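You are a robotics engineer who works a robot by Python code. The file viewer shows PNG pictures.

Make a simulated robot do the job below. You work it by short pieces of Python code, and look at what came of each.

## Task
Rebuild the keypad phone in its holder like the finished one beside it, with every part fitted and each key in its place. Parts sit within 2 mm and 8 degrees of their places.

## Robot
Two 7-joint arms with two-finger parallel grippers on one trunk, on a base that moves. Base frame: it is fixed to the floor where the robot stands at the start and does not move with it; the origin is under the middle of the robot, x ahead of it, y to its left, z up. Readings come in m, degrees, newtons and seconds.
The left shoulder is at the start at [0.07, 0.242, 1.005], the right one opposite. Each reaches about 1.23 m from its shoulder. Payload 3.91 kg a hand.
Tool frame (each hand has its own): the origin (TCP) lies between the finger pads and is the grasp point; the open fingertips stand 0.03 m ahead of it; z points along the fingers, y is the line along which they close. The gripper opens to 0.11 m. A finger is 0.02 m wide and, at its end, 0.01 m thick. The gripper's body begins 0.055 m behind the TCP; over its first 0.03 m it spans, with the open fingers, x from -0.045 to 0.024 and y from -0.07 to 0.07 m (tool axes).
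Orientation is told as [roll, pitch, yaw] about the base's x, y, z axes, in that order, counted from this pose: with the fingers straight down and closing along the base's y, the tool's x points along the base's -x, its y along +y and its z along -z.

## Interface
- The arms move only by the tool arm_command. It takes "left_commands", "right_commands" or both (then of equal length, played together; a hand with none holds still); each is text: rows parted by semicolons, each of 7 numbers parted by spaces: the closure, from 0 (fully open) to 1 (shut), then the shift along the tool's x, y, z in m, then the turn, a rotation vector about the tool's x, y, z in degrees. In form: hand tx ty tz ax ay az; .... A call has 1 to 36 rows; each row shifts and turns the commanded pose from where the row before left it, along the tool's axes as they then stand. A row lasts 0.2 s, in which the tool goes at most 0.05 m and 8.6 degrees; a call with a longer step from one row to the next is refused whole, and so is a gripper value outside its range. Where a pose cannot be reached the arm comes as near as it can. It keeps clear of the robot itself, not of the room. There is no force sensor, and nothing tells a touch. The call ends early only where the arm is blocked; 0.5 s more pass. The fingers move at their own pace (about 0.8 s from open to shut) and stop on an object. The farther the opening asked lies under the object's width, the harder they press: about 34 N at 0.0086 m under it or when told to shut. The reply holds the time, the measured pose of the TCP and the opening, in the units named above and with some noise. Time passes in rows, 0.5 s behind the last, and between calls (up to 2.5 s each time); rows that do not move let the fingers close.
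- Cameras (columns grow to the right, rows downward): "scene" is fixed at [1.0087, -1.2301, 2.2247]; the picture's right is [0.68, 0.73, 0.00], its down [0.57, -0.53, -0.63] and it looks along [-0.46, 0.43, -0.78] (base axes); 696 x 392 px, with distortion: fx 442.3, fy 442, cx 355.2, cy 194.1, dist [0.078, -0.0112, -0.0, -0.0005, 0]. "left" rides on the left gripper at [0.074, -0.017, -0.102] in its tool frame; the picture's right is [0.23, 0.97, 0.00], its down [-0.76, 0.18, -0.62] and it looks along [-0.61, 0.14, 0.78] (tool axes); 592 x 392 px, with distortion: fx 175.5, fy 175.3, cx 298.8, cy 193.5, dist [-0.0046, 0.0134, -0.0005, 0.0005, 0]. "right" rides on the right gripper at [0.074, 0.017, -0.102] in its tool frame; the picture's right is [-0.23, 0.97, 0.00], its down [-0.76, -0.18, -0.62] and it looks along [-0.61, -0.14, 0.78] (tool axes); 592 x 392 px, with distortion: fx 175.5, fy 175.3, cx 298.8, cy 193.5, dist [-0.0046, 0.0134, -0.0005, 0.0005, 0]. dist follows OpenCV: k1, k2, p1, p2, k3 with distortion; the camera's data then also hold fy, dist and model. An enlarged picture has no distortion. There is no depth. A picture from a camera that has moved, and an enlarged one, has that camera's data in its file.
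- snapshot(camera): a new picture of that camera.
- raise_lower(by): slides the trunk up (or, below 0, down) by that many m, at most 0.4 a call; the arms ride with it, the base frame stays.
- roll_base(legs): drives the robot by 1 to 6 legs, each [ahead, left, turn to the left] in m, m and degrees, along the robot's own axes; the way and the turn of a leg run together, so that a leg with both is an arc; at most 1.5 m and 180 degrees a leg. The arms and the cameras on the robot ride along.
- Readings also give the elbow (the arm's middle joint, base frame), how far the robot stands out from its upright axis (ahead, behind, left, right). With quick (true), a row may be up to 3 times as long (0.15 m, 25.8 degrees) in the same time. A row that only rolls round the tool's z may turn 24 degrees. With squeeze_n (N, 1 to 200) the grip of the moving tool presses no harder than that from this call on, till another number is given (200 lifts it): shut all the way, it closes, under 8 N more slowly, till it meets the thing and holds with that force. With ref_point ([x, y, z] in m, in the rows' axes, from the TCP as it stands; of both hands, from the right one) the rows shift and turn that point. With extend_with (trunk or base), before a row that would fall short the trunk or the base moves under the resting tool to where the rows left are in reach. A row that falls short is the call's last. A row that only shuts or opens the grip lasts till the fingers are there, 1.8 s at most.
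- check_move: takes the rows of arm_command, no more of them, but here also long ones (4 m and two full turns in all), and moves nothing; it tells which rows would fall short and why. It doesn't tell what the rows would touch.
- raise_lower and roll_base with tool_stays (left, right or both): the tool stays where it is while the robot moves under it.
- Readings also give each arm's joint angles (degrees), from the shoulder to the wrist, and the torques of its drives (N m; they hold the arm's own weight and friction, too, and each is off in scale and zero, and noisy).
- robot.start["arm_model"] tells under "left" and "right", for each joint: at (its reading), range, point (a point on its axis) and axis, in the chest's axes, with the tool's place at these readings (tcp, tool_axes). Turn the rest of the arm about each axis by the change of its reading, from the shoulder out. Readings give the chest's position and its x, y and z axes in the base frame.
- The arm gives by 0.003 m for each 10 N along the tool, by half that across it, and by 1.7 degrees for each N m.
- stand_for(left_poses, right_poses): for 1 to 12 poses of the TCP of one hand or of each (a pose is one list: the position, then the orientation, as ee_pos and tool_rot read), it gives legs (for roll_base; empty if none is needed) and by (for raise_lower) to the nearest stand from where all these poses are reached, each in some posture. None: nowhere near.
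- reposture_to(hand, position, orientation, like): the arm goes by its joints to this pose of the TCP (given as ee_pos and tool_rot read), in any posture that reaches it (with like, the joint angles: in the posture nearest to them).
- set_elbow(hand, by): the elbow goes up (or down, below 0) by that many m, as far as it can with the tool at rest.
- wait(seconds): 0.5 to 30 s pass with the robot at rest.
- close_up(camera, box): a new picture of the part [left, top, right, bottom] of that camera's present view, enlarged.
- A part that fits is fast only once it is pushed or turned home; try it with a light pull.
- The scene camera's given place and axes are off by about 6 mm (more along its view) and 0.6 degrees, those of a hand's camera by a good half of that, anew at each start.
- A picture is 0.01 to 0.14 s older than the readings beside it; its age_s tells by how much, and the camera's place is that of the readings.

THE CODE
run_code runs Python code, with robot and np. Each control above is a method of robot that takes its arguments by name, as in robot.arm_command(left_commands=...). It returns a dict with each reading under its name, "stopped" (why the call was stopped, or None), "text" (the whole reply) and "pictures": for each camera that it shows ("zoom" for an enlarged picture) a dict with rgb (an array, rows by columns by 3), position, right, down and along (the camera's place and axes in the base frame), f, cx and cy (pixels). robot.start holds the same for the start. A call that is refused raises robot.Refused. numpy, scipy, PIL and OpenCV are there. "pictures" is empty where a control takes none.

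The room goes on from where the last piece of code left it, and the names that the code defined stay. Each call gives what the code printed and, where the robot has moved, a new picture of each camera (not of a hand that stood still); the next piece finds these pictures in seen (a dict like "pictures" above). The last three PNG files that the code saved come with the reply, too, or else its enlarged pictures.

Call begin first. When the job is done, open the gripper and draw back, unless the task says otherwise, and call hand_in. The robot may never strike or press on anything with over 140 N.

Request:
begin()

```text
The code runs in /workdir/runs/start0.
clock: 0.0
left_ee_pos: [0.8436, 0.2063, 1.0825]
left_tool_rot: [0.1, 0.1, 0.0]
left_width: 0.1101
left_joint angles: [95.5, 36.3, -67.7, 86.1, 92.6, -115.4, 51.2]
left_joint torques: [50.29, 1.97, 18.67, 2.3, -0.32, -0.35, -0.18]
left_elbow: [0.5214, 0.5325, 1.0638]
right_ee_pos: [0.6501, -0.3569, 1.1534]
right_tool_rot: [0.1, 0.2, 0.0]
right_width: 0.11
right_joint angles: [111.5, 60.1, -77.3, 107.9, -68.9, 115.3, -126.2]
right_joint torques: [33.92, -10.5, 16.09, -2.86, 0.15, -0.31, -0.1]
right_elbow: [0.3467, -0.6915, 1.1188]
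trunk travel left (down, up): [-0.45, 0.49]
robot x, y, heading: [0.0041, -0.0025, 0.0]
stands out: [0.911, 0.27, 0.631, 0.784]
chest position: [0.009, -0.0015, 1.0031]
chest axes: [[1.0, 0.0, -0.0097], [0.0, 1.0, 0.0013], [0.0097, -0.0013, 1.0]]
at 0 s; pictures: scene, right, left
```

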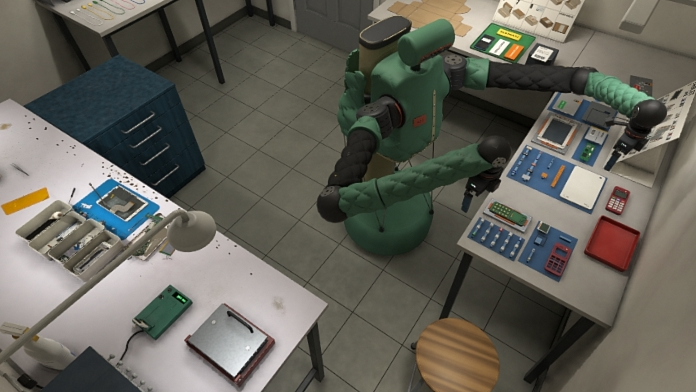

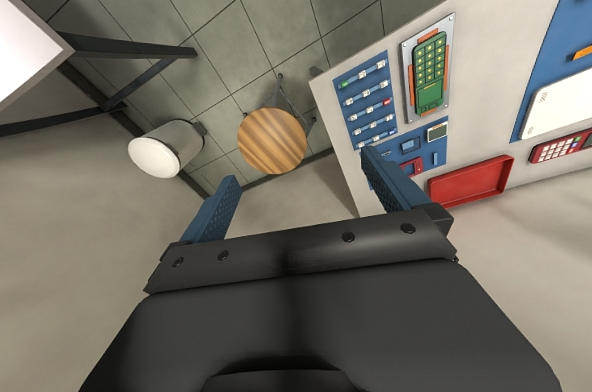

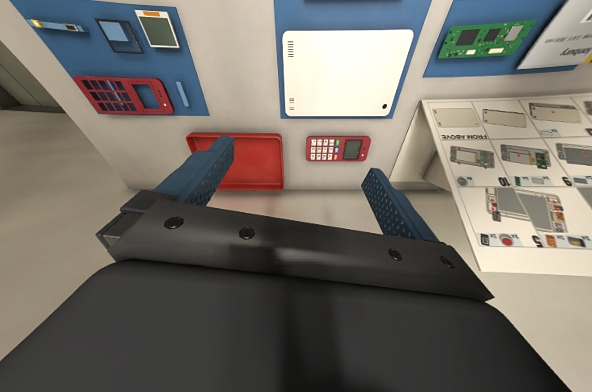

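```python
import numpy as np, json
from PIL import Image
s=robot.start
print(s.keys())
for k,v in s['pictures'].items():
    print(k,{a:(b if a!='rgb' else b.shape) for a,b in v.items()})
print(s['arm_model'])
print(s['text'])
r=robot.close_up(camera='scene',box=[450,170,650,290])
Image.fromarray(r['pictures']['zoom']['rgb']).save('a.png')
print({a:(b if a!='rgb' else b.shape) for a,b in r['pictures']['zoom'].items()})
r=robot.close_up(camera='right',box=[320,10,480,190])
Image.fromarray(r['pictures']['zoom']['rgb']).save('b.png')
r=robot.close_up(camera='left',box=[20,0,220,130])
Image.fromarray(r['pictures']['zoom']['rgb']).save('c.png')
```

```text
dict_keys(['stopped', 'text', 'clock', 'left_ee_pos', 'left_tool_rot', 'left_width', 'left_joint angles', 'left_joint torques', 'left_elbow', 'right_ee_pos', 'right_tool_rot', 'right_width', 'right_joint angles', 'right_joint torques', 'right_elbow', 'trunk travel left (down, up)', 'robot x, y, heading', 'stands out', 'chest position', 'chest axes', 'pictures', 'arm_model'])
scene {'position': array([ 1.0087, -1.2301,  2.2247]), 'right': array([0.6835, 0.73  , 0.    ]), 'down': array([ 0.5682, -0.532 , -0.6278]), 'along': array([-0.4583,  0.4291, -0.7784]), 'f': 442.3, 'cx': 355.2, 'cy': 194.1, 'fy': 442.0, 'dist': array([ 0.078 , -0.0112, -0.    , -0.0005,  0.    ]), 'model': 'radial', 'age_s': 0.035, 'rgb': (392, 696, 3)}
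right {'position': array([ 0.5749, -0.3387,  1.2564]), 'right': array([ 2.273e-01,  9.739e-01, -4.000e-04]), 'down': array([ 0.762 , -0.1776,  0.6227]), 'along': array([ 0.6064, -0.1419, -0.7824]), 'f': 175.5, 'cx': 298.8, 'cy': 193.5, 'fy': 175.3, 'dist': array([-0.0046,  0.0134, -0.0005,  0.0005,  0.    ]), 'model': 'radial', 'age_s': 0.02, 'rgb': (392, 592, 3)}
left {'position': array([0.7717, 0.189 , 1.1844]), 'right': array([-2.275e-01,  9.738e-01, -2.000e-04]), 'down': array([0.7618, 0.178 , 0.6229]), 'along': array([ 0.6066,  0.1416, -0.7823]), 'f': 175.5, 'cx': 298.8, 'cy': 193.5, 'fy': 175.3, 'dist': array([-0.0046,  0.0134, -0.0005,  0.0005,  0.    ]), 'model': 'radial', 'age_s': 0.015, 'rgb': (392, 592, 3)}
{'left': {'at': [95.49, 36.32, -67.73, 86.1, 92.59, -115.41, 51.17], 'range': [[-66.0, 170.0], [-23.0, 147.0], [-147.0, 147.0], [2.0, 144.0], [-164.0, 164.0], [-115.0, 115.0], [-172.0, 172.0]], 'point': [[0.0603, 0.1572, 0.0011], [0.0603, 0.2438, 0.001], [0.1903, 0.3399, 0.0147], [0.5123, 0.5365, 0.0626], [0.63, 0.448, 0.135], [0.8195, 0.2093, 0.2844], [0.8205, 0.2092, 0.2294]], 'axis': [[0.0, -1.0, 0.0013], [-0.1053, 0.0013, 0.9944], [-0.8013, -0.5923, -0.084], [0.3206, -0.3065, -0.8963], [-0.5584, 0.7031, -0.4402], [-0.7788, -0.6271, -0.0137], [-0.0185, 0.0011, 0.9998]], 'slides': [False, False, False, False, False, False, False], 'tcp': [0.823, 0.2091, 0.0944], 'tool_axes': [[-0.9998, -0.0001, -0.0185], [0.0, 1.0, -0.0011], [0.0185, -0.0011, -0.9998]]}, 'right': {'at': [111.46, 60.06, -77.35, 107.9, -68.91, 115.35, -126.19], 'range': [[-66.0, 170.0], [-23.0, 147.0], [-147.0, 147.0], [2.0, 144.0], [-164.0, 164.0], [-115.0, 115.0], [-172.0, 172.0]], 'point': [[0.0602, -0.1546, 0.0015], [0.0602, -0.2412, 0.0016], [0.1353, -0.3817, 0.0322], [0.3365, -0.6916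, 0.1227], [0.4448, -0.6, 0.205], [0.6232, -0.352, 0.3531], [0.6243, -0.3522, 0.2981]], 'axis': [[0.0, -1.0, 0.0013], [0.3748, -0.0012, -0.9271], [0.4627, -0.8663, 0.1882], [-0.5417, -0.1083, 0.8336], [0.5255, 0.7303, 0.4364], [-0.807, 0.5903, -0.0161], [0.0185, -0.0021, -0.9998]], 'slides': [False, False, False, False, False, False, False], 'tcp': [0.6267, -0.3524, 0.1631], 'tool_axes': [[-0.9998, -0.0001, -0.0185], [0.0, 1.0, -0.0021], [0.0185, -0.0021, -0.9998]]}}
clock: 0.0
left_ee_pos: [0.8436, 0.2063, 1.0825]
left_tool_rot: [0.1, 0.1, 0.0]
left_width: 0.1101
left_joint angles: [95.5, 36.3, -67.7, 86.1, 92.6, -115.4, 51.2]
left_joint torques: [50.29, 1.97, 18.67, 2.3, -0.32, -0.35, -0.18]
left_elbow: [0.5214, 0.5325, 1.0638]
right_ee_pos: [0.6501, -0.3569, 1.1534]
right_tool_rot: [0.1, 0.2, 0.0]
right_width: 0.11
right_joint angles: [111.5, 60.1, -77.3, 107.9, -68.9, 115.3, -126.2]
right_joint torques: [33.92, -10.5, 16.09, -2.86, 0.15, -0.31, -0.1]
right_elbow: [0.3467, -0.6915, 1.1188]
trunk travel left (down, up): [-0.45, 0.49]
robot x, y, heading: [0.0041, -0.0025, 0.0]
stands out: [0.911, 0.27, 0.631, 0.784]
chest position: [0.009, -0.0015, 1.0031]
chest axes: [[1.0, 0.0, -0.0097], [0.0, 1.0, 0.0013], [0.0097, -0.0013, 1.0]]
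{'position': array([ 1.0087, -1.2301,  2.2247]), 'right': array([0.6835, 0.73  , 0.    ]), 'down': array([ 0.5682, -0.532 , -0.6278]), 'along': array([-0.4583,  0.4291, -0.7784]), 'f': 1443.7, 'cx': -272.8, 'cy': 78.4, 'age_s': 0.035, 'rgb': (390, 696, 3)}
at 0 s; pictures: a.png, b.png, c.png
```

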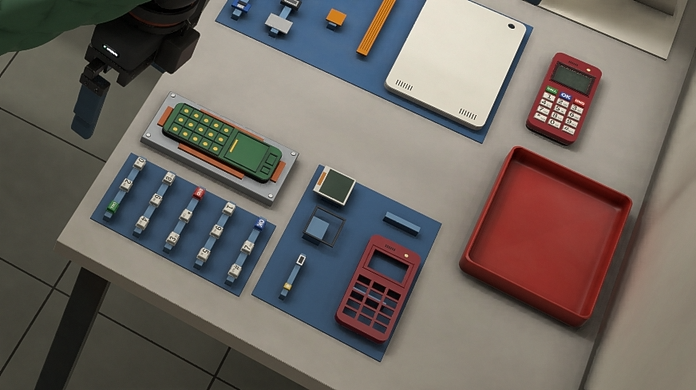

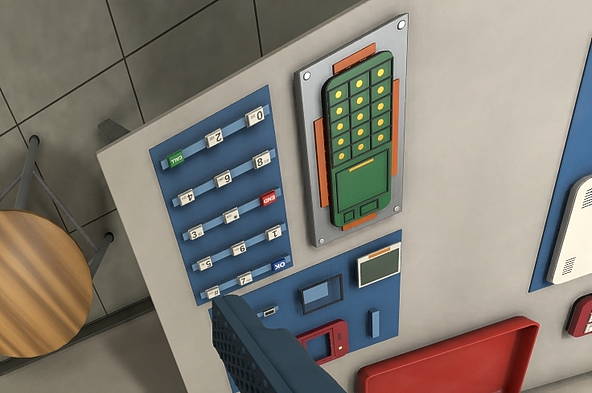

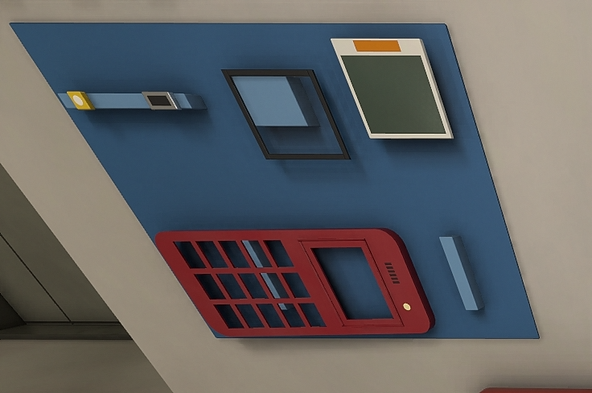

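```python
import cv2
from scipy.spatial.transform import Rotation as Rot
R0=np.diag([-1.,1,-1])
def rpy2R(rpy): return Rot.from_euler('xyz',rpy,degrees=True).as_matrix()@R0
def R2rpy(R): return Rot.from_matrix(R@R0.T).as_euler('xyz',degrees=True)
def Kof(p):
    return np.array([[p['f'],0,p['cx']],[0,p.get('fy',p['f']),p['cy']],[0,0,1.]])
def Rof(p): return np.array([p['right'],p['down'],p['along']],float)
def ray(p,uv):
    d=np.array(p.get('dist',np.zeros(5)),float)
    n=cv2.undistortPoints(np.array(uv,float).reshape(1,1,2),Kof(p),d).ravel()
    v=Rof(p).T@np.array([n[0],n[1],1.]); return np.array(p['position'],float),v/np.linalg.norm(v)
def onz(p,uv,z):
    o,v=ray(p,uv); return o+v*(z-o[2])/v[2]
def proj(p,P):
    P=np.array(P,float).reshape(-1,3)
    c=(P-np.array(p['position']))@Rof(p).T
    d=np.array(p.get('dist',np.zeros(5)),float)
    uv,_=cv2.projectPoints(c,np.zeros(3),np.zeros(3),Kof(p),d); return uv.reshape(-1,2)
def tri(obs):
    A=np.zeros((3,3));b=np.zeros(3);rs=[]
    for p,uv in obs:
        o,v=ray(p,uv);M=np.eye(3)-np.outer(v,v);A+=M;b+=M@o;rs.append((o,M))
    P=np.linalg.solve(A,b); return P,[round(float(np.linalg.norm(M@(P-o))),4) for o,M in rs]
np.set_printoptions(precision=4,suppress=True,linewidth=150)
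S=s['pictures']
za=robot.close_up(camera='scene',box=[450,170,650,290])['pictures']['zoom']
zb=robot.close_up(camera='right',box=[320,10,480,190])['pictures']['zoom']
zc=robot.close_up(camera='left',box=[20,0,220,130])['pictures']['zoom']
print('mat corner',tri([(za,(441,224)),(zc,(539,338))]))
print('mat corner',tri([(za,(320,165)),(zc,(445,23)),(zb,(401,230))]))
print('key mat corner',tri([(za,(91,217)),(zb,(149,149))]))
print('table corner',tri([(za,(57,240)),(zb,(97,152))]))
print('holder screw',tri([(za,(173,96)),(zb,(401,25))]))
print('holder screw',tri([(za,(293,154)),(zb,(397,209))]))
print('phone led',tri([(za,(589,69)),(S['left'],(362,155))]))
```

```text
mat corner (array([0.9077, 0.0268, 0.7919]), [0.0069, 0.0069])
mat corner (array([ 0.7656, -0.0093,  0.7974]), [0.0082, 0.0052, 0.0102])
key mat corner (array([ 0.6264, -0.2848,  0.8214]), [0.0069, 0.0069])
table corner (array([ 0.6177, -0.3329,  0.8121]), [0.0075, 0.0075])
holder screw (array([ 0.5905, -0.0952,  0.853 ]), [0.0036, 0.0036])
holder screw (array([ 0.7344, -0.0525,  0.8387]), [0.0027, 0.0027])
phone led (array([0.914 , 0.3719, 0.8028]), [0.0068, 0.0068])
at 0 s; pictures: 005_zoom.png, 006_zoom.png, 007_zoom.png
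```

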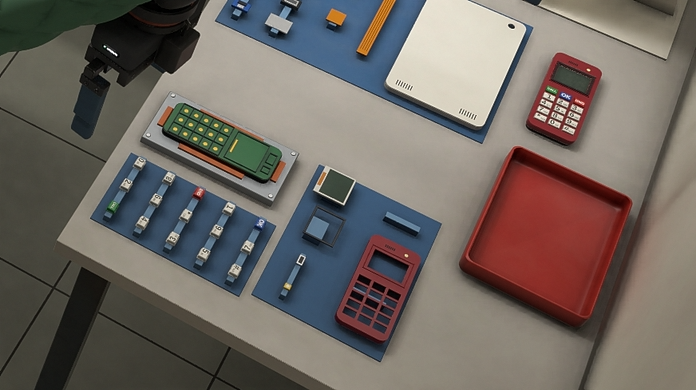

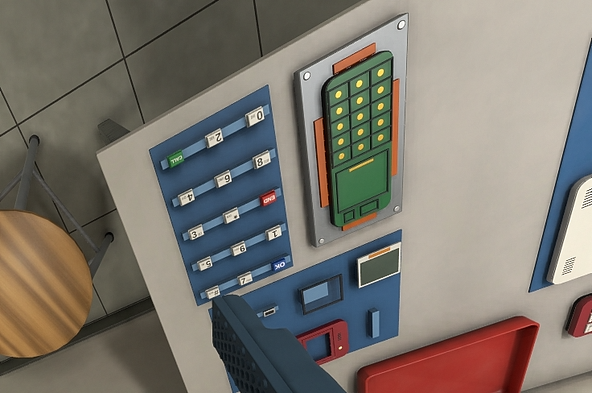

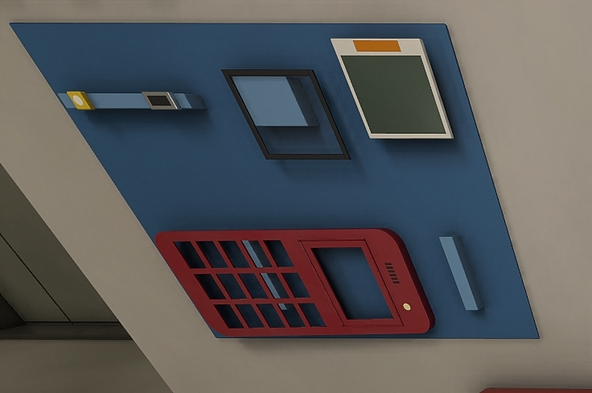

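```python
import time,pickle
ST={'r':s}
GR={'left':0.0,'right':0.0}
def upd(r): ST['r']=r; return r
def pose(h,r=None):
    r=r or ST['r']; return np.array(r[h+'_ee_pos'],float),rpy2R(r[h+'_tool_rot'])
CMD={h:pose(h) for h in ('left','right')}
def rows_to(p0,Ra,p1,Rb,g,step=0.04,astep=7.5,n=None):
    rv=Rot.from_matrix(Ra.T@Rb).as_rotvec()
    if n is None: n=int(max(1,np.ceil(np.linalg.norm(p1-p0)/step),np.ceil(np.degrees(np.linalg.norm(rv))/astep)))
    out=[];R=Ra.copy()
    for i in range(n):
        d=R.T@((p1-p0)/n)
        out.append([g,*d,*np.degrees(rv/n)]); R=R@Rot.from_rotvec(rv/n).as_matrix()
    return out
def fmt(rows): return '; '.join(' '.join('%.6f'%x for x in r) for r in rows)
def path(h,wps,g=None,step=0.04,astep=7.5,verbose=True,hold=0,**kw):
    """wps: list of (pos,R[,step])"""
    if g is not None: GR[h]=g
    p,R=CMD[h];rows=[]
    for w in wps:
        p1=np.array(w[0],float);R1=R if w[1] is None else w[1]
        rows+=rows_to(p,R,p1,R1,GR[h],w[2] if len(w)>2 else step,astep);p,R=p1,R1
    rows+=[[GR[h],0,0,0,0,0,0]]*hold
    for i in range(0,len(rows),36):
        r=upd(robot.arm_command(**{h+'_commands':fmt(rows[i:i+36])},**kw))
        if r['stopped']:
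            print('STOPPED',r['stopped']);print(r['text']);CMD[h]=pose(h);return r
    CMD[h]=(p,R)
    pm,Rm=pose(h)
    if verbose: print(h,'at',pm,'err mm',np.round((pm-p)*1000,1),'rot err',np.round(np.degrees(Rot.from_matrix(Rm@R.T).as_rotvec()),2),'w',r[h+'_width'])
    return r
def goto(h,p,R=None,**kw): return path(h,[(p,R)],**kw)
def zoom(cam,box,name=None):
    z=robot.close_up(camera=cam,box=[int(round(b)) for b in box])['pictures']['zoom']
    if name: Image.fromarray(z['rgb']).save(name)
    return z
def snap(cam):
    return robot.snapshot(camera=cam)['pictures'][cam]
r=goto('right',[0.66,-0.17,1.02],rpy2R([0,0,0]))
print(r['text'])
```

```text
right at [ 0.6578 -0.1676  1.0214] err mm [-2.2  2.4  1.4] rot err [-0.3 -0.2 -0. ] w 0.11
clock: 2.5
left_ee_pos: [0.8435, 0.2078, 1.0831]
left_tool_rot: [0.1, 0.1, 0.0]
left_width: 0.1101
left_joint angles: [95.5, 36.3, -67.7, 86.2, 92.6, -115.5, 51.3]
left_joint torques: [49.98, 1.05, 19.24, 3.01, -0.23, -0.66, -0.2]
left_elbow: [0.5214, 0.5325, 1.0638]
right_ee_pos: [0.6578, -0.1676, 1.0214]
right_tool_rot: [-0.3, -0.2, 0.0]
right_width: 0.11
right_joint angles: [109.9, 47.5, -89.6, 115.7, -72.1, 97.7, -110.6]
right_joint torques: [40.29, -6.27, 16.3, -4.09, 0.15, -0.22, 0.01]
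right_elbow: [0.4383, -0.615, 1.1391]
right joints allow a turn about the tool's z of: [300.0, -60.0]
trunk travel left (down, up): [-0.45, 0.49]
robot x, y, heading: [0.0041, -0.0025, 0.0]
stands out: [0.91, 0.27, 0.632, 0.696]
chest position: [0.0099, -0.0002, 1.0039]
chest axes: [[0.9999, 0.0001, -0.0101], [-0.0001, 1.0, 0.0002], [0.0101, -0.0002, 0.9999]]
at 2 s; pictures: scene, right
```

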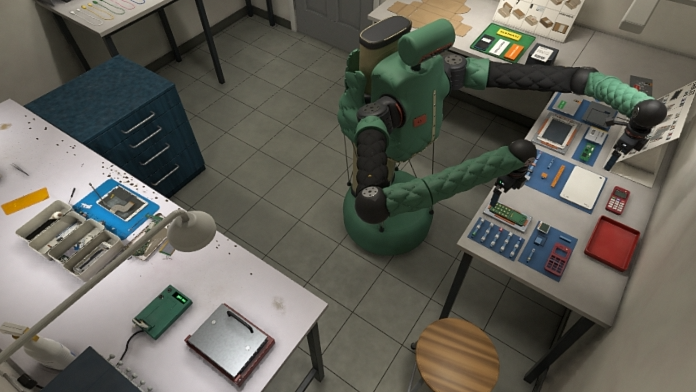

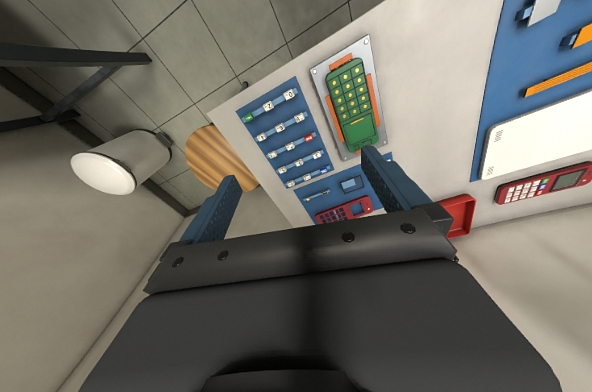

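```python
for i in range(4):
    t=time.time();r=robot.snapshot(camera='right');p=r['pictures']['right'];print(time.time()-t,r.get('right_ee_pos'),r.get('right_tool_rot'),p['position'],p['along'],r.get('clock'))
print(r['text'])
z=zoom('right',[290,30,410,165],'a.png');print({a:(b if a!='rgb' else b.shape) for a,b in z.items()})
z=zoom('right',[230,70,350,195],'b.png');print({a:(b if a!='rgb' else b.shape) for a,b in z.items()})
z=zoom('left',[295,125,385,175],'c.png');print({a:(b if a!='rgb' else b.shape) for a,b in z.items()})
```

```text
0.9067094326019287 None None [ 0.583  -0.15    1.1221] [ 0.6104 -0.1448 -0.7787] None
0.606597900390625 None None [ 0.583  -0.15    1.1221] [ 0.6104 -0.1448 -0.7787] None
0.6736719608306885 None None [ 0.583  -0.15    1.1221] [ 0.6104 -0.1448 -0.7787] None
0.6776449680328369 None None [ 0.583  -0.15    1.1221] [ 0.6104 -0.1448 -0.7787] None
taken
{'position': array([ 0.583 , -0.15  ,  1.1221]), 'right': array([ 0.2264,  0.974 , -0.0037]), 'down': array([ 0.759 , -0.174 ,  0.6274]), 'along': array([ 0.6104, -0.1448, -0.7787]), 'f': 513.8, 'cx': 146.4, 'cy': 475.7, 'age_s': 0.038, 'rgb': (393, 592, 3)}
{'position': array([ 0.583 , -0.15  ,  1.1221]), 'right': array([ 0.2264,  0.974 , -0.0037]), 'down': array([ 0.759 , -0.174 ,  0.6274]), 'along': array([ 0.6104, -0.1448, -0.7787]), 'f': 551.6, 'cx': 323.7, 'cy': 387.6, 'age_s': 0.038, 'rgb': (393, 592, 3)}
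{'position': array([0.7693, 0.1891, 1.1847]), 'right': array([-0.2269,  0.9739,  0.0039]), 'down': array([0.7625, 0.1752, 0.6228]), 'along': array([ 0.6059,  0.1443, -0.7823]), 'f': 1155.4, 'cx': 24.8, 'cy': 482.9, 'age_s': 0.033, 'rgb': (393, 592, 3)}
at 2 s; pictures: a.png, b.png, c.png
```

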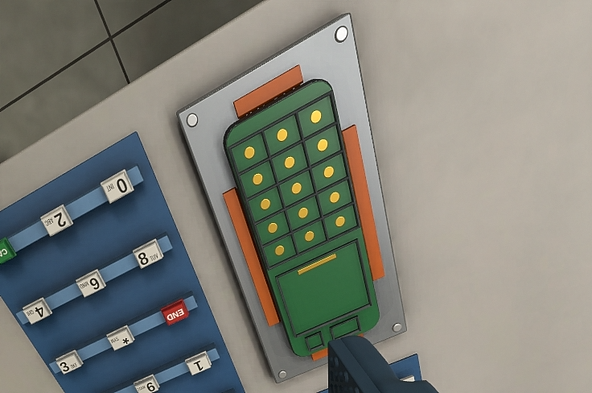

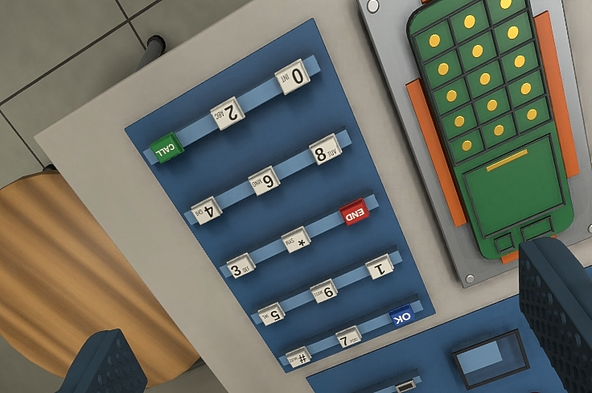

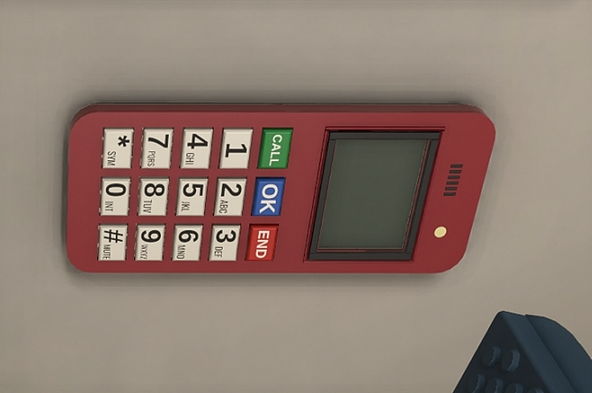

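```python
def mosaic(cam,box,mag=6,name=None):
    """sharp undistorted mosaic over box (base px)"""
    w=592/mag*0.96;h=392/mag*0.96
    l,t,rr,b=box
    nx=int(np.ceil((rr-l)/(w*0.88)));ny=int(np.ceil((b-t)/(h*0.88)))
    F=175.5*mag
    W=int((rr-l)*mag);H=int((b-t)*mag)
    cx=(298.8-l)*mag;cy=(193.5-t)*mag
    acc=np.zeros((H,W,3));wt=np.zeros((H,W))
    for i in range(nx):
        for j in range(ny):
            x=l+(i+.5)*(rr-l)/nx;y=t+(j+.5)*(b-t)/ny
            x=np.clip(x,w/2,592-w/2);y=np.clip(y,h/2,392-h/2)
            z=zoom(cam,[x-w/2,y-h/2,x+w/2,y+h/2])
            Rz=Rof(z)
            if i==0 and j==0: z0=z
            Hm=np.array([[F,0,cx],[0,F,cy],[0,0,1]])@np.linalg.inv(Kof(z))
            hh,ww=z['rgb'].shape[:2]
            m=np.minimum.outer(np.minimum(np.arange(hh),np.arange(hh)[::-1]),np.minimum(np.arange(ww),np.arange(ww)[::-1])).astype(np.float32)
            m=np.clip(m-1,0,15)
            im=cv2.warpPerspective(z['rgb'].astype(np.float32),Hm,(W,H),flags=cv2.INTER_CUBIC)
            mm=cv2.warpPerspective(m,Hm,(W,H))
            acc+=im*mm[...,None];wt+=mm
    rgb=np.clip(acc/np.maximum(wt,1e-6)[...,None],0,255).astype(np.uint8)
    p={k:z0[k] for k in('position','right','down','along')};p.update(f=F,cx=cx,cy=cy,rgb=rgb,cam=cam)
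    if cam in('left','right'): p['tool']=pose(cam);p['cmd']=CMD[cam];p['width']=ST['r'][cam+'_width']
    if name: Image.fromarray(rgb).save(name)
    return p
p=seen['right']
for uv in [(311,70),(369,34),(343,160),(385,141),(236,110),(296,75)]: print(uv,onz(p,uv,0.82))
r=goto('right',[0.68,-0.10,0.94],rpy2R([0,0,10]))
```

```text
(311, 70) [ 0.6059 -0.1389  0.82  ]
(369, 34) [ 0.5866 -0.0608  0.82  ]
(343, 160) [ 0.7585 -0.1051  0.82  ]
(385, 141) [ 0.7373 -0.0298  0.82  ]
(236, 110) [ 0.6302 -0.2653  0.82  ]
(296, 75) [ 0.6068 -0.1608  0.82  ]
right at [ 0.6785 -0.099   0.9388] err mm [-1.5  1.  -1.2] rot err [-0.06 -0.21 -0.2 ] w 0.11
at 4 s; pictures: scene, right
```

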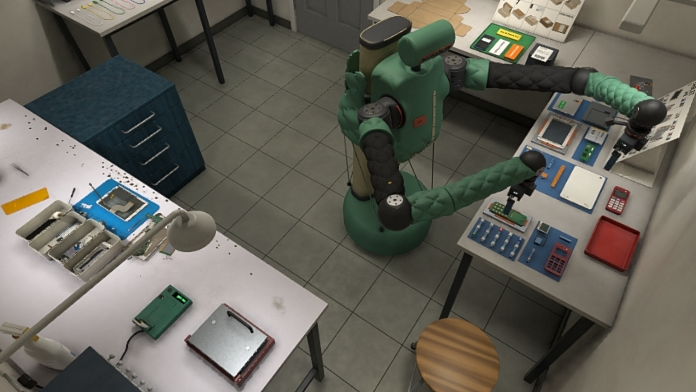

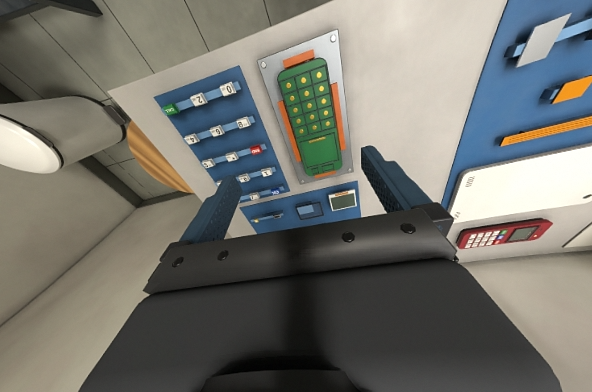

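```python
V={}
t=time.time()
V['a']=mosaic('right',[140,20,380,230],6,'a.png');print(time.time()-t)
```

```text
10.70360279083252
at 4 s; pictures: a.png
```

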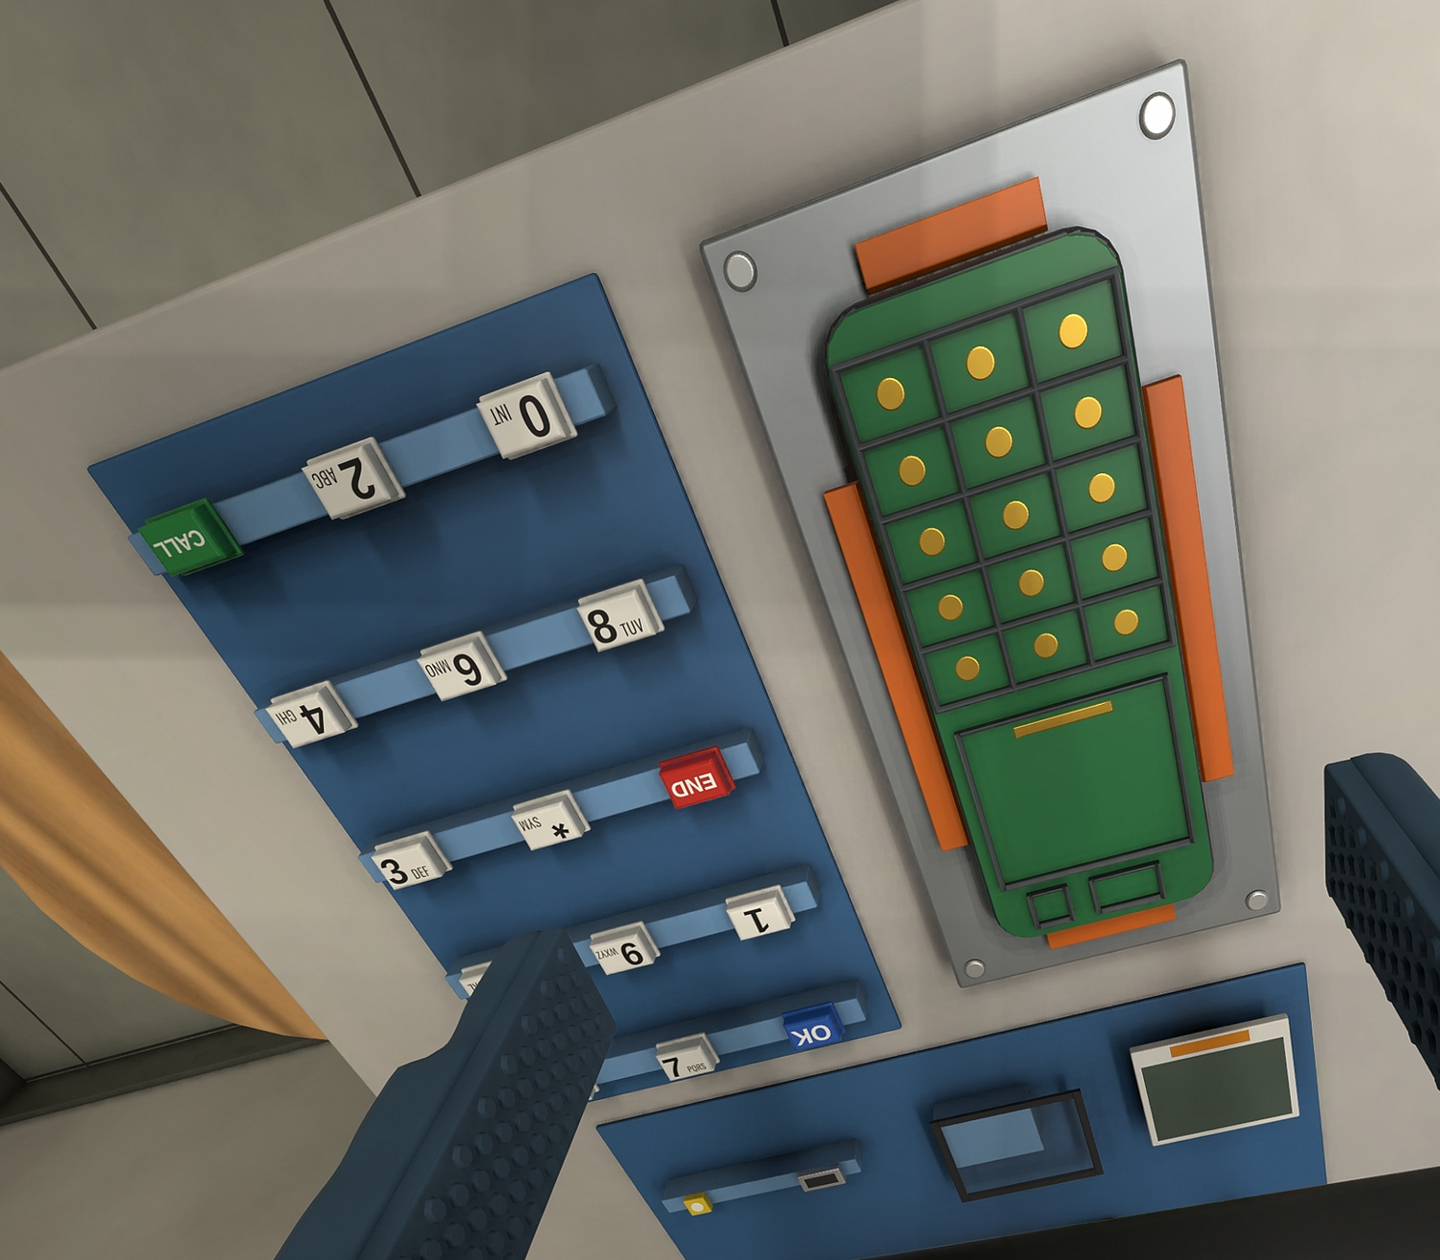

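```python
for i in range(6):
    r=upd(robot.wait(seconds=0.5));print(r['right_ee_pos'],r['right_tool_rot'],r['right_width'],r['chest position'],r['right_joint angles'])
def dots(p):
    hsv=cv2.cvtColor(p['rgb'],cv2.COLOR_RGB2HSV)
    m=((hsv[...,0]>=17)&(hsv[...,0]<=32)&(hsv[...,1]>110)&(hsv[...,2]>90)).astype(np.uint8)
    n,lab,st,c=cv2.connectedComponentsWithStats(m)
    out=[]
    for i in range(1,n):
        x,y,w,h,a=st[i]
        if a>60 and 0.5<w/h<2 and a>0.62*w*h and a<4000: out.append(c[i])
    return np.array(out)
d=dots(V['a']);print(d)
print(np.array([onz(V['a'],u,0.82) for u in d]))
```

```text
[0.6795, -0.0986, 0.9402] [-0.1, -0.2, 9.8] 0.11 [0.0114, -0.0, 1.0006] [104.2, 40.7, -91.8, 114.2, -77.8, 92.2, -116.1]
[0.6795, -0.0987, 0.9403] [-0.1, -0.2, 9.8] 0.11 [0.0114, -0.0, 1.0006] [104.2, 40.7, -91.8, 114.2, -77.8, 92.2, -116.1]
[0.6795, -0.0988, 0.9403] [-0.1, -0.2, 9.8] 0.11 [0.0114, -0.0, 1.0006] [104.2, 40.7, -91.8, 114.2, -77.8, 92.2, -116.1]
[0.6795, -0.0987, 0.9403] [-0.1, -0.2, 9.8] 0.11 [0.0114, -0.0, 1.0006] [104.2, 40.7, -91.8, 114.2, -77.8, 92.2, -116.1]
[0.6795, -0.0987, 0.9403] [-0.1, -0.2, 9.8] 0.11 [0.0114, -0.0, 1.0006] [104.2, 40.7, -91.8, 114.2, -77.8, 92.2, -116.1]
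[0.6795, -0.0987, 0.9403] [-0.1, -0.2, 9.8] 0.11 [0.0114, -0.0, 1.0006] [104.2, 40.7, -91.8, 114.2, -77.8, 92.2, -116.1]
[[1072.7623  330.8682]
 [ 980.0889  362.5021]
 [ 890.1695  393.2816]
 [1087.5206  412.2868]
 [ 998.3235  441.5537]
 [ 911.6242  469.9887]
 [1101.3136  487.509 ]
 [1015.2651  514.4509]
 [ 931.5655  541.0359]
 [1113.7948  557.2458]
 [1030.9481  582.4077]
 [ 950.0361  607.0241]
 [1125.7597  621.7678]
 [1045.533   645.0235]
 [ 967.1138  667.8393]]
[[ 0.6217 -0.075   0.82  ]
 [ 0.6254 -0.0913  0.82  ]
 [ 0.6291 -0.1077  0.82  ]
 [ 0.6341 -0.0722  0.82  ]
 [ 0.6379 -0.0885  0.82  ]
 [ 0.6416 -0.1049  0.82  ]
 [ 0.6467 -0.0693  0.82  ]
 [ 0.6504 -0.0857  0.82  ]
 [ 0.6541 -0.102   0.82  ]
 [ 0.6592 -0.0665  0.82  ]
 [ 0.6629 -0.0828  0.82  ]
 [ 0.6667 -0.0992  0.82  ]
 [ 0.6717 -0.0636  0.82  ]
 [ 0.6754 -0.08    0.82  ]
 [ 0.6791 -0.0963  0.82  ]]
at 7 s; pictures: scene
```

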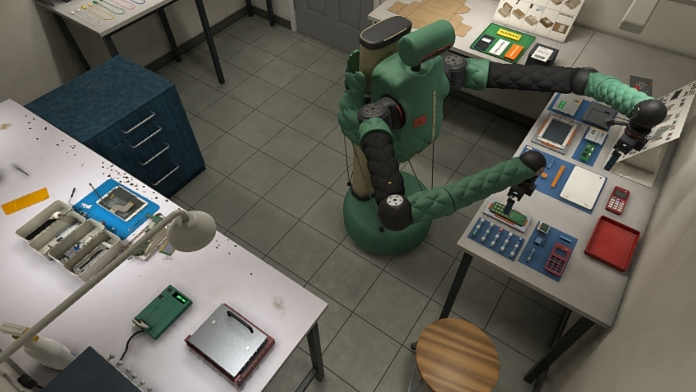

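```python
def settle(h,t=1.0,sync=True):
    r=upd(robot.wait(seconds=t))
    if sync: CMD[h]=pose(h)
    return r
def fine(h,p,R=None,tol=0.00025,rtol=0.15,it=3,verbose=True,**kw):
    p=np.array(p,float);R=CMD[h][1] if R is None else R
    for i in range(it):
        r=goto(h,p,R,verbose=False,**kw)
        if r['stopped']: return r
        r=settle(h,0.8)
        pm,Rm=pose(h);e=pm-p;er=np.degrees(Rot.from_matrix(Rm@R.T).as_rotvec())
        if np.linalg.norm(e)<tol and np.linalg.norm(er)<rtol: break
    if verbose: print(h,'fine',i,pm,'err',np.round(e*1000,2),np.round(er,2),'w',r[h+'_width'])
    return r
C0=np.array([0.6504,-0.0857,0.82])
def viewbox(cam,P,m=8):
    p=snap(cam);uv=proj({**p,'dist':np.zeros(5)},P)
    lo=uv.min(0)-m;hi=uv.max(0)+m
    return [max(0,lo[0]),max(0,lo[1]),min(592,hi[0]),min(392,hi[1])]
D0=np.array([onz(V['a'],u,0.82) for u in d])
CAL=[]
def calview(h,pos,rpy):
    goto(h,pos,rpy2R(rpy),verbose=False);settle(h,1.5)
    b=viewbox(h,D0,12)
    m=mosaic(h,b,6);dd=dots(m)
    print(pose(h)[0],R2rpy(pose(h)[1]),np.round(b),len(dd),ST['r'][h+'_joint angles'])
    CAL.append((m,dd));return m
settle('right')
m=calview('right',[0.66,-0.085,0.90],[0,0,12.8])
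m=calview('right',[0.62,-0.06,0.96],[0,0,12.8])
m=calview('right',[0.70,-0.12,0.95],[0,15,12.8])
m=calview('right',[0.66,-0.10,0.92],[0,0,-35])
m=calview('right',[0.65,-0.10,0.91],[0,0,-77.2]);Image.fromarray(m['rgb']).save('a.png')
```

```text
[ 0.6586 -0.0852  0.8995] [ 0.   0.1 13.1] [264.  94. 330. 173.] 15 [101.6, 40.1, -93.2, 117.3, -80.8, 89.7, -116.2]
[ 0.6215 -0.0595  0.9603] [-0.1  0.  12.6] [253. 114. 309. 176.] 15 [105.6, 38.1, -90.0, 119.5, -75.2, 92.3, -110.9]
[ 0.7001 -0.1178  0.951 ] [ 0.  15.1 12.9] [302.  77. 358. 150.] 15 [103.0, 38.6, -91.8, 105.1, -66.8, 101.9, -124.6]
[ 0.659  -0.1004  0.9203] [  0.1  -0.1 -34.8] [262.  80. 342. 156.] 15 [106.6, 41.6, -96.9, 117.5, -77.9, 87.8, -70.2]
[ 0.6495 -0.1004  0.9086] [ -0.2  -0.1 -77.5] [259.  91. 337. 158.] 15 [108.5, 41.5, -100.0, 118.7, -77.1, 85.6, -27.0]
at 22 s; pictures: scene, right, a.png
```

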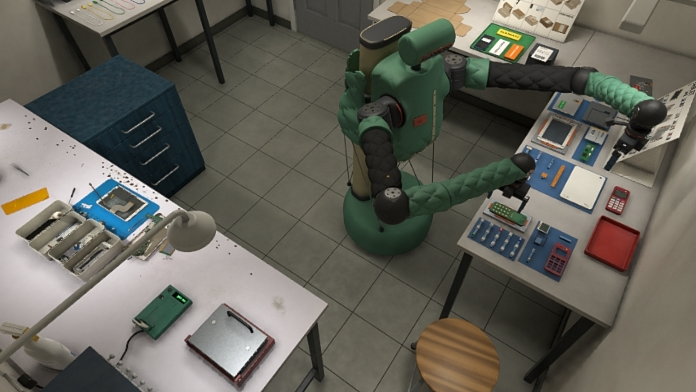

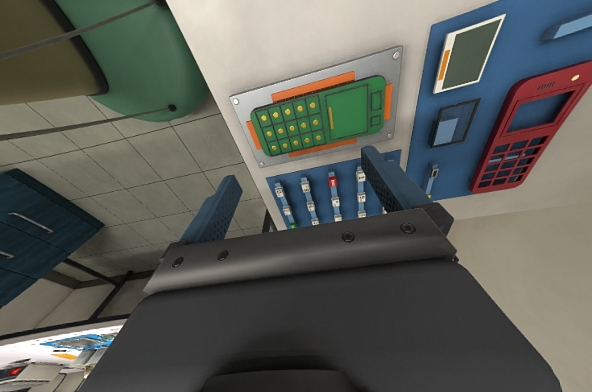

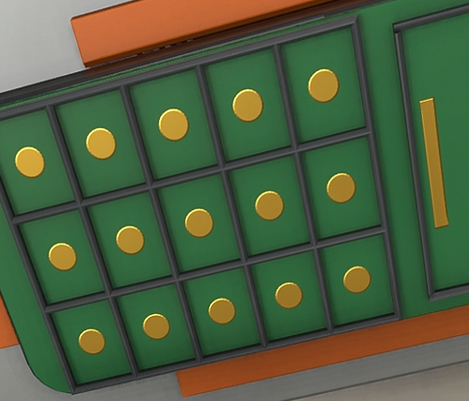

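```python
V['b']=mosaic('right',[200,0,592,230],4,'b.png')
m=calview('right',[0.65,-0.06,0.95],[-12,0,-77.2])
m=calview('right',[0.66,-0.08,0.92],[0,0,-120])
m=calview('right',[0.65,-0.085,0.91],[0,0,-167.2])
V['c']=mosaic('right',[200,0,500,200],4,'c.png')
m=calview('right',[0.65,-0.085,0.91],[0,0,147])
m=calview('right',[0.65,-0.085,0.91],[0,0,102.8])
from scipy.optimize import least_squares,linear_sum_assignment
def corr(p,x):
    Rc=Rof(p); U,_,Vt=np.linalg.svd(Rc);Rc=U@Vt
    q=dict(p);q['position']=np.array(p['position'])+Rc.T@x[:3]
    Rn=Rot.from_rotvec(x[3:6]).as_matrix()@Rc
    q['right'],q['down'],q['along']=Rn;return q
def grid(g):
    cx,cy,cz,yaw,px,py=g[:6]
    Rg=Rot.from_euler('xyz',[g[6],g[7],yaw]).as_matrix()
    return np.array([np.array([cx,cy,cz])+Rg@np.array([(i-2)*px,(1-j)*py,0]) for i in range(5) for j in range(3)])
def order(m,dd):
    W=np.array([onz(m,u,0.82) for u in dd]);W0=D0-D0.mean(0);W=W-W.mean(0)
    a,b=linear_sum_assignment(np.linalg.norm(W0[:,None]-W[None],axis=2));return dd[b]
OBS=[(m,order(m,dd)) for m,dd in CAL if len(dd)==15]
def res(x): 
    G=grid(x[6:]);return np.concatenate([(proj(corr(m,x[:6]),G)-dd).ravel() for m,dd in OBS])
x0=np.r_[np.zeros(6),C0,np.radians(12.8),0.0128,0.0168,0,0]
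sol=least_squares(res,x0,x_scale=0.001);x=sol.x
print(x[:3]*1000,np.degrees(x[3:6]),x[6:9],np.degrees(x[9]),x[10:12]*1000,np.degrees(x[12:]))
e=sol.fun.reshape(len(OBS),15,2);print(np.round(e.mean(1),2),np.round(e.std(1),2))
```

```text
[ 0.6507 -0.0593  0.9501] [-11.8   0.3 -77.4] [284. 117. 350. 169.] 15 [109.7, 35.1, -98.1, 111.0, -63.9, 92.8, -28.4]
[ 0.66   -0.0814  0.9194] [   0.    -0.4 -119.5] [261. 104. 331. 177.] 15 [113.1, 38.5, -104.2, 116.6, -74.1, 82.8, 14.4]
[ 0.6499 -0.0852  0.9106] [   0.1    0.1 -167.3] [265.  99. 329. 174.] 12 [116.4, 38.5, -108.8, 118.3, -73.2, 78.9, 62.1]
[ 0.6514 -0.0859  0.9104] [ -0.2   0.1 146.8] [259. 101. 338. 174.] 15 [120.0, 37.3, -113.3, 118.2, -71.4, 75.5, 106.9]
[ 0.6477 -0.0848  0.9102] [  0.1  -0.1 103. ] [259. 108. 334. 170.] 15 [124.3, 35.7, -118.3, 118.3, -68.6, 72.0, 149.4]
[ 0.4257 -4.3736 -2.9599] [-0.0498 -0.4697 -0.0391] [ 0.6452 -0.0828  0.8191] 13.096834487292439 [12.8897 16.8585] [-0.1507  0.1771]
[[ 1.08  3.48]
 [ 1.49 -0.77]
 [-1.12  0.66]
 [-3.34 -5.84]
 [ 1.14  1.45]
 [-0.43  3.13]
 [ 1.31 -0.99]
 [-1.63 -1.31]
 [ 1.68  0.32]] [[0.27 0.35]
 [0.07 0.28]
 [0.26 0.25]
 [0.29 0.54]
 [0.19 0.16]
 [0.27 0.44]
 [0.39 0.53]
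 [0.62 0.33]
 [0.16 0.44]]
at 38 s; pictures: scene, right, b.png, c.png
```

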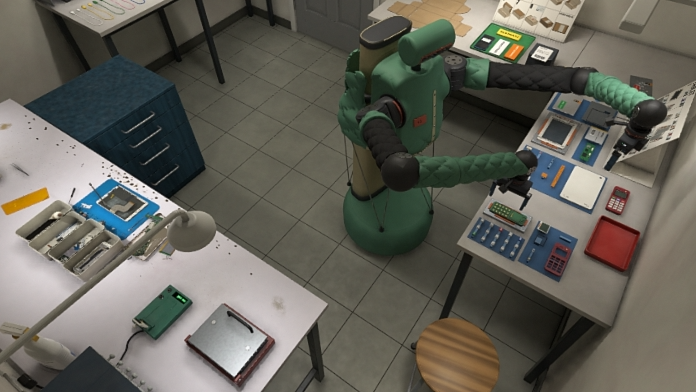

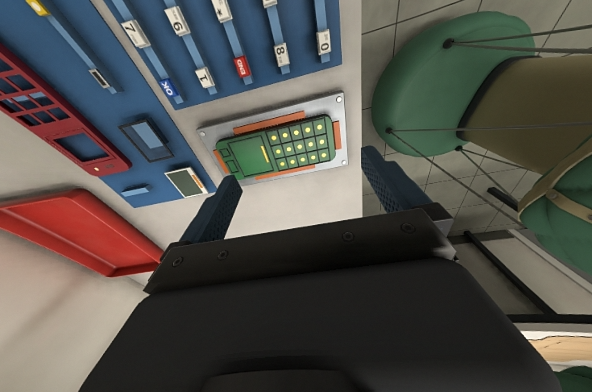

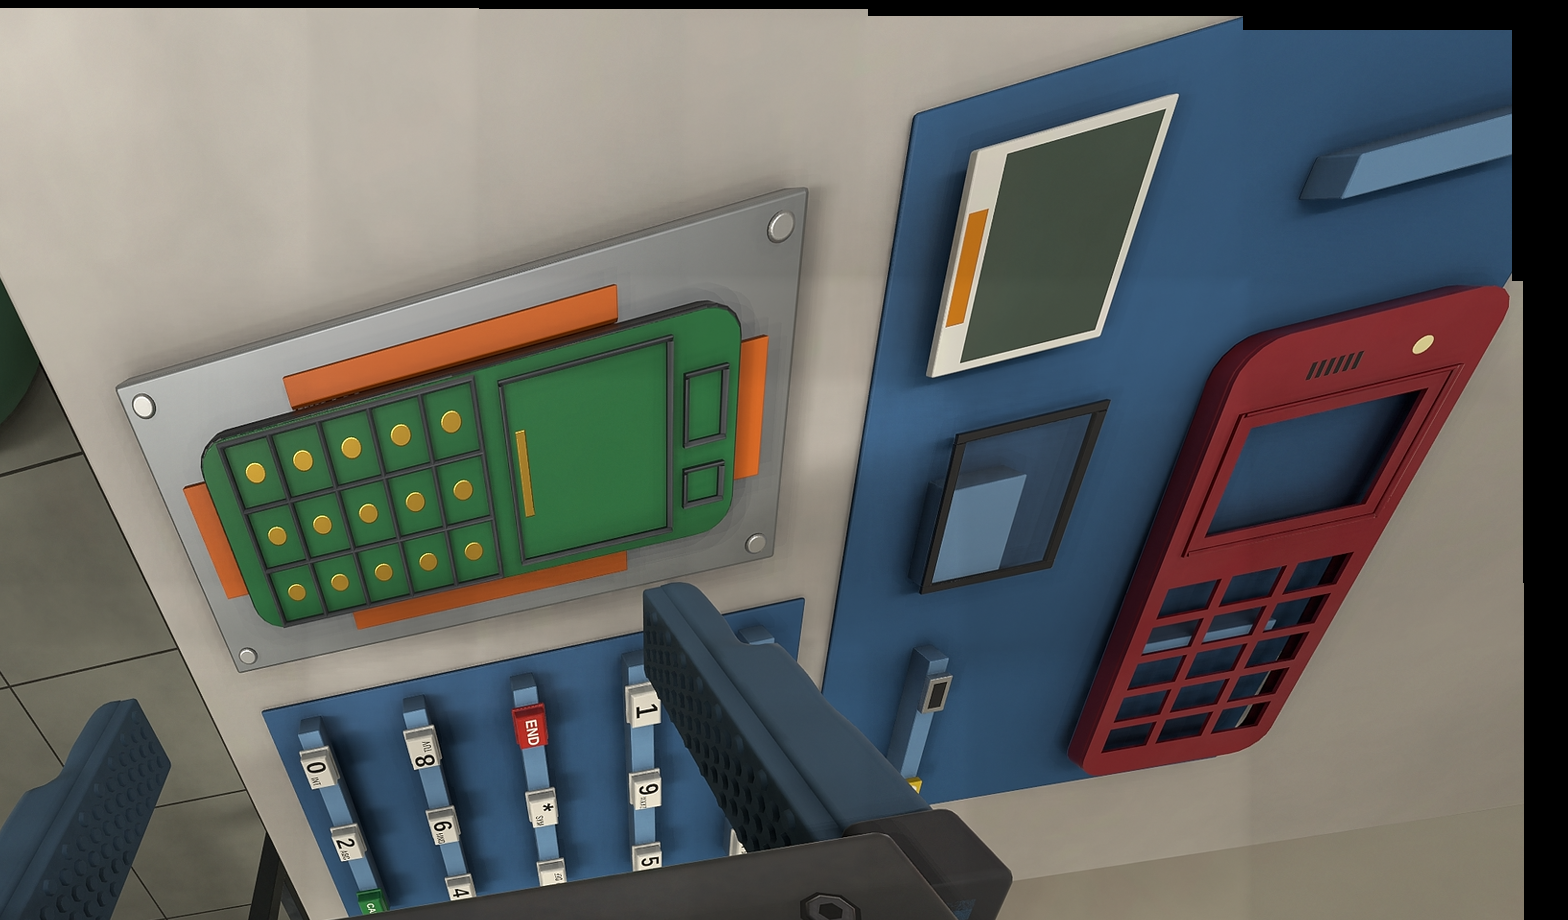

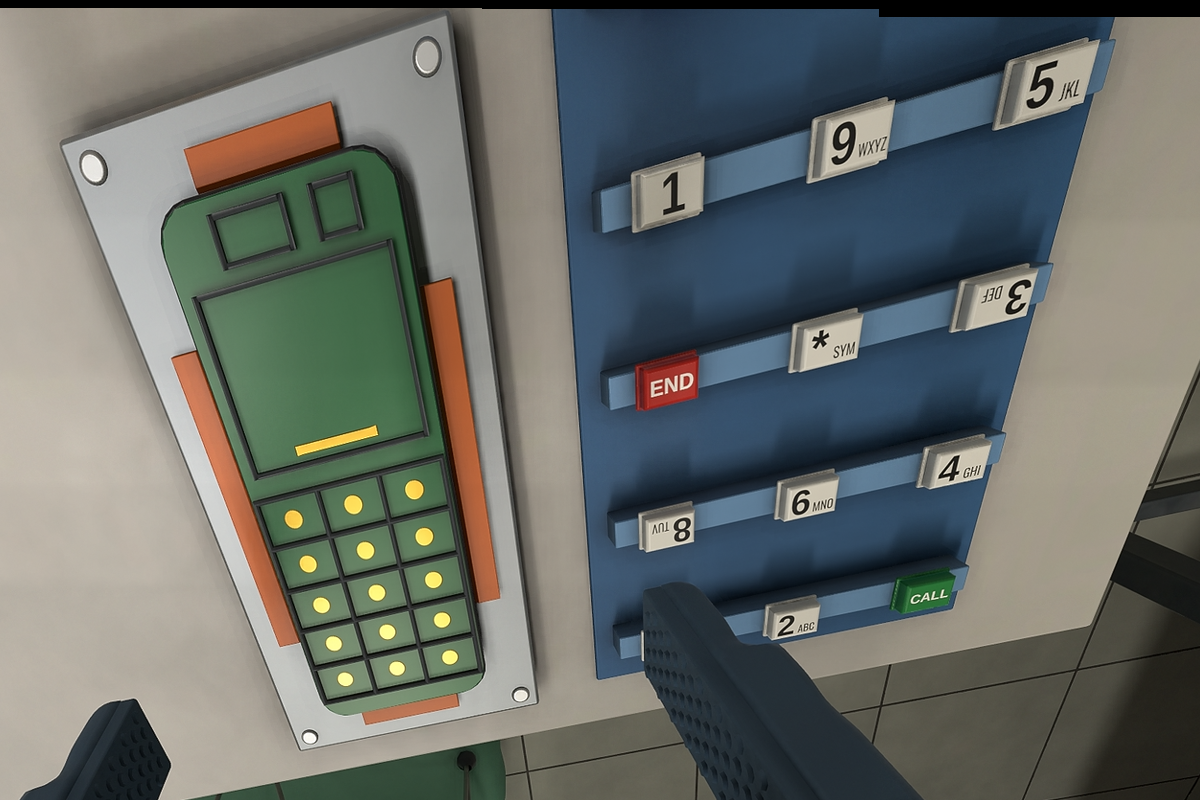

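```python
HE={'right':x[:6].copy()};GRID=x[6:].copy()
for m,dd in CAL:
    p,R=m['tool'];print(R.T@(np.array(m['position'])-p),(R.T@Rof(m).T).T.ravel())
def cm(p): return corr(p,HE[p['cam']])
goto('right',[0.70,-0.08,0.95],rpy2R([0,0,103]),verbose=False)
goto('right',[0.83,-0.06,0.93],rpy2R([0,0,-167+360]),verbose=False);settle('right',1.5)
V['d']=mosaic('right',[170,10,450,220],5,'a.png')
goto('right',[0.83,-0.06,0.93],rpy2R([0,0,-77]),verbose=False);settle('right',1.5)
V['e']=mosaic('right',[170,10,450,220],5,'b.png')
goto('right',[0.84,-0.06,0.92],rpy2R([0,0,13]),verbose=False);settle('right',1.5)
V['f']=mosaic('right',[150,10,430,220],5,'c.png')
```

```text
[ 0.0735  0.0173 -0.1008] [-0.2284  0.9736  0.0016 -0.7607 -0.1775 -0.6244 -0.6077 -0.1438  0.7811]
[ 0.0736  0.0163 -0.1016] [-0.2276  0.9738  0.0001 -0.762  -0.178  -0.6228 -0.6065 -0.1417  0.7824]
[ 0.0744  0.017  -0.1009] [-0.2281  0.9736  0.0014 -0.7611 -0.1775 -0.6238 -0.6072 -0.1433  0.7815]
[ 0.0726  0.0168 -0.1008] [-0.2271  0.9739 -0.0018 -0.7601 -0.1784 -0.6249 -0.6088 -0.1406  0.7807]
[ 0.0729  0.018  -0.1022] [-0.2289  0.9734  0.0004 -0.7623 -0.179  -0.6221 -0.6055 -0.1427  0.783 ]
[ 0.0737  0.0184 -0.1009] [-0.2254  0.9743  0.0013 -0.7606 -0.1752 -0.6252 -0.6088 -0.1418  0.7805]
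[ 0.0729  0.0172 -0.1038] [-0.2277  0.9738  0.0003 -0.7624 -0.1781 -0.6221 -0.6057 -0.142   0.783 ]
[ 0.073   0.0186 -0.1018] [-0.2281  0.9737  0.0025 -0.7617 -0.1769 -0.6234 -0.6066 -0.1442  0.7819]
[ 0.0724  0.0179 -0.1003] [-0.2277  0.9737 -0.0018 -0.7601 -0.1789 -0.6245 -0.6085 -0.1409  0.7809]
[ 0.0749  0.0165 -0.1019] [-0.2279  0.9737 -0.0003 -0.7623 -0.1786 -0.6222 -0.6059 -0.1415  0.7829]
at 53 s; pictures: scene, right, a.png, b.png, c.png
```

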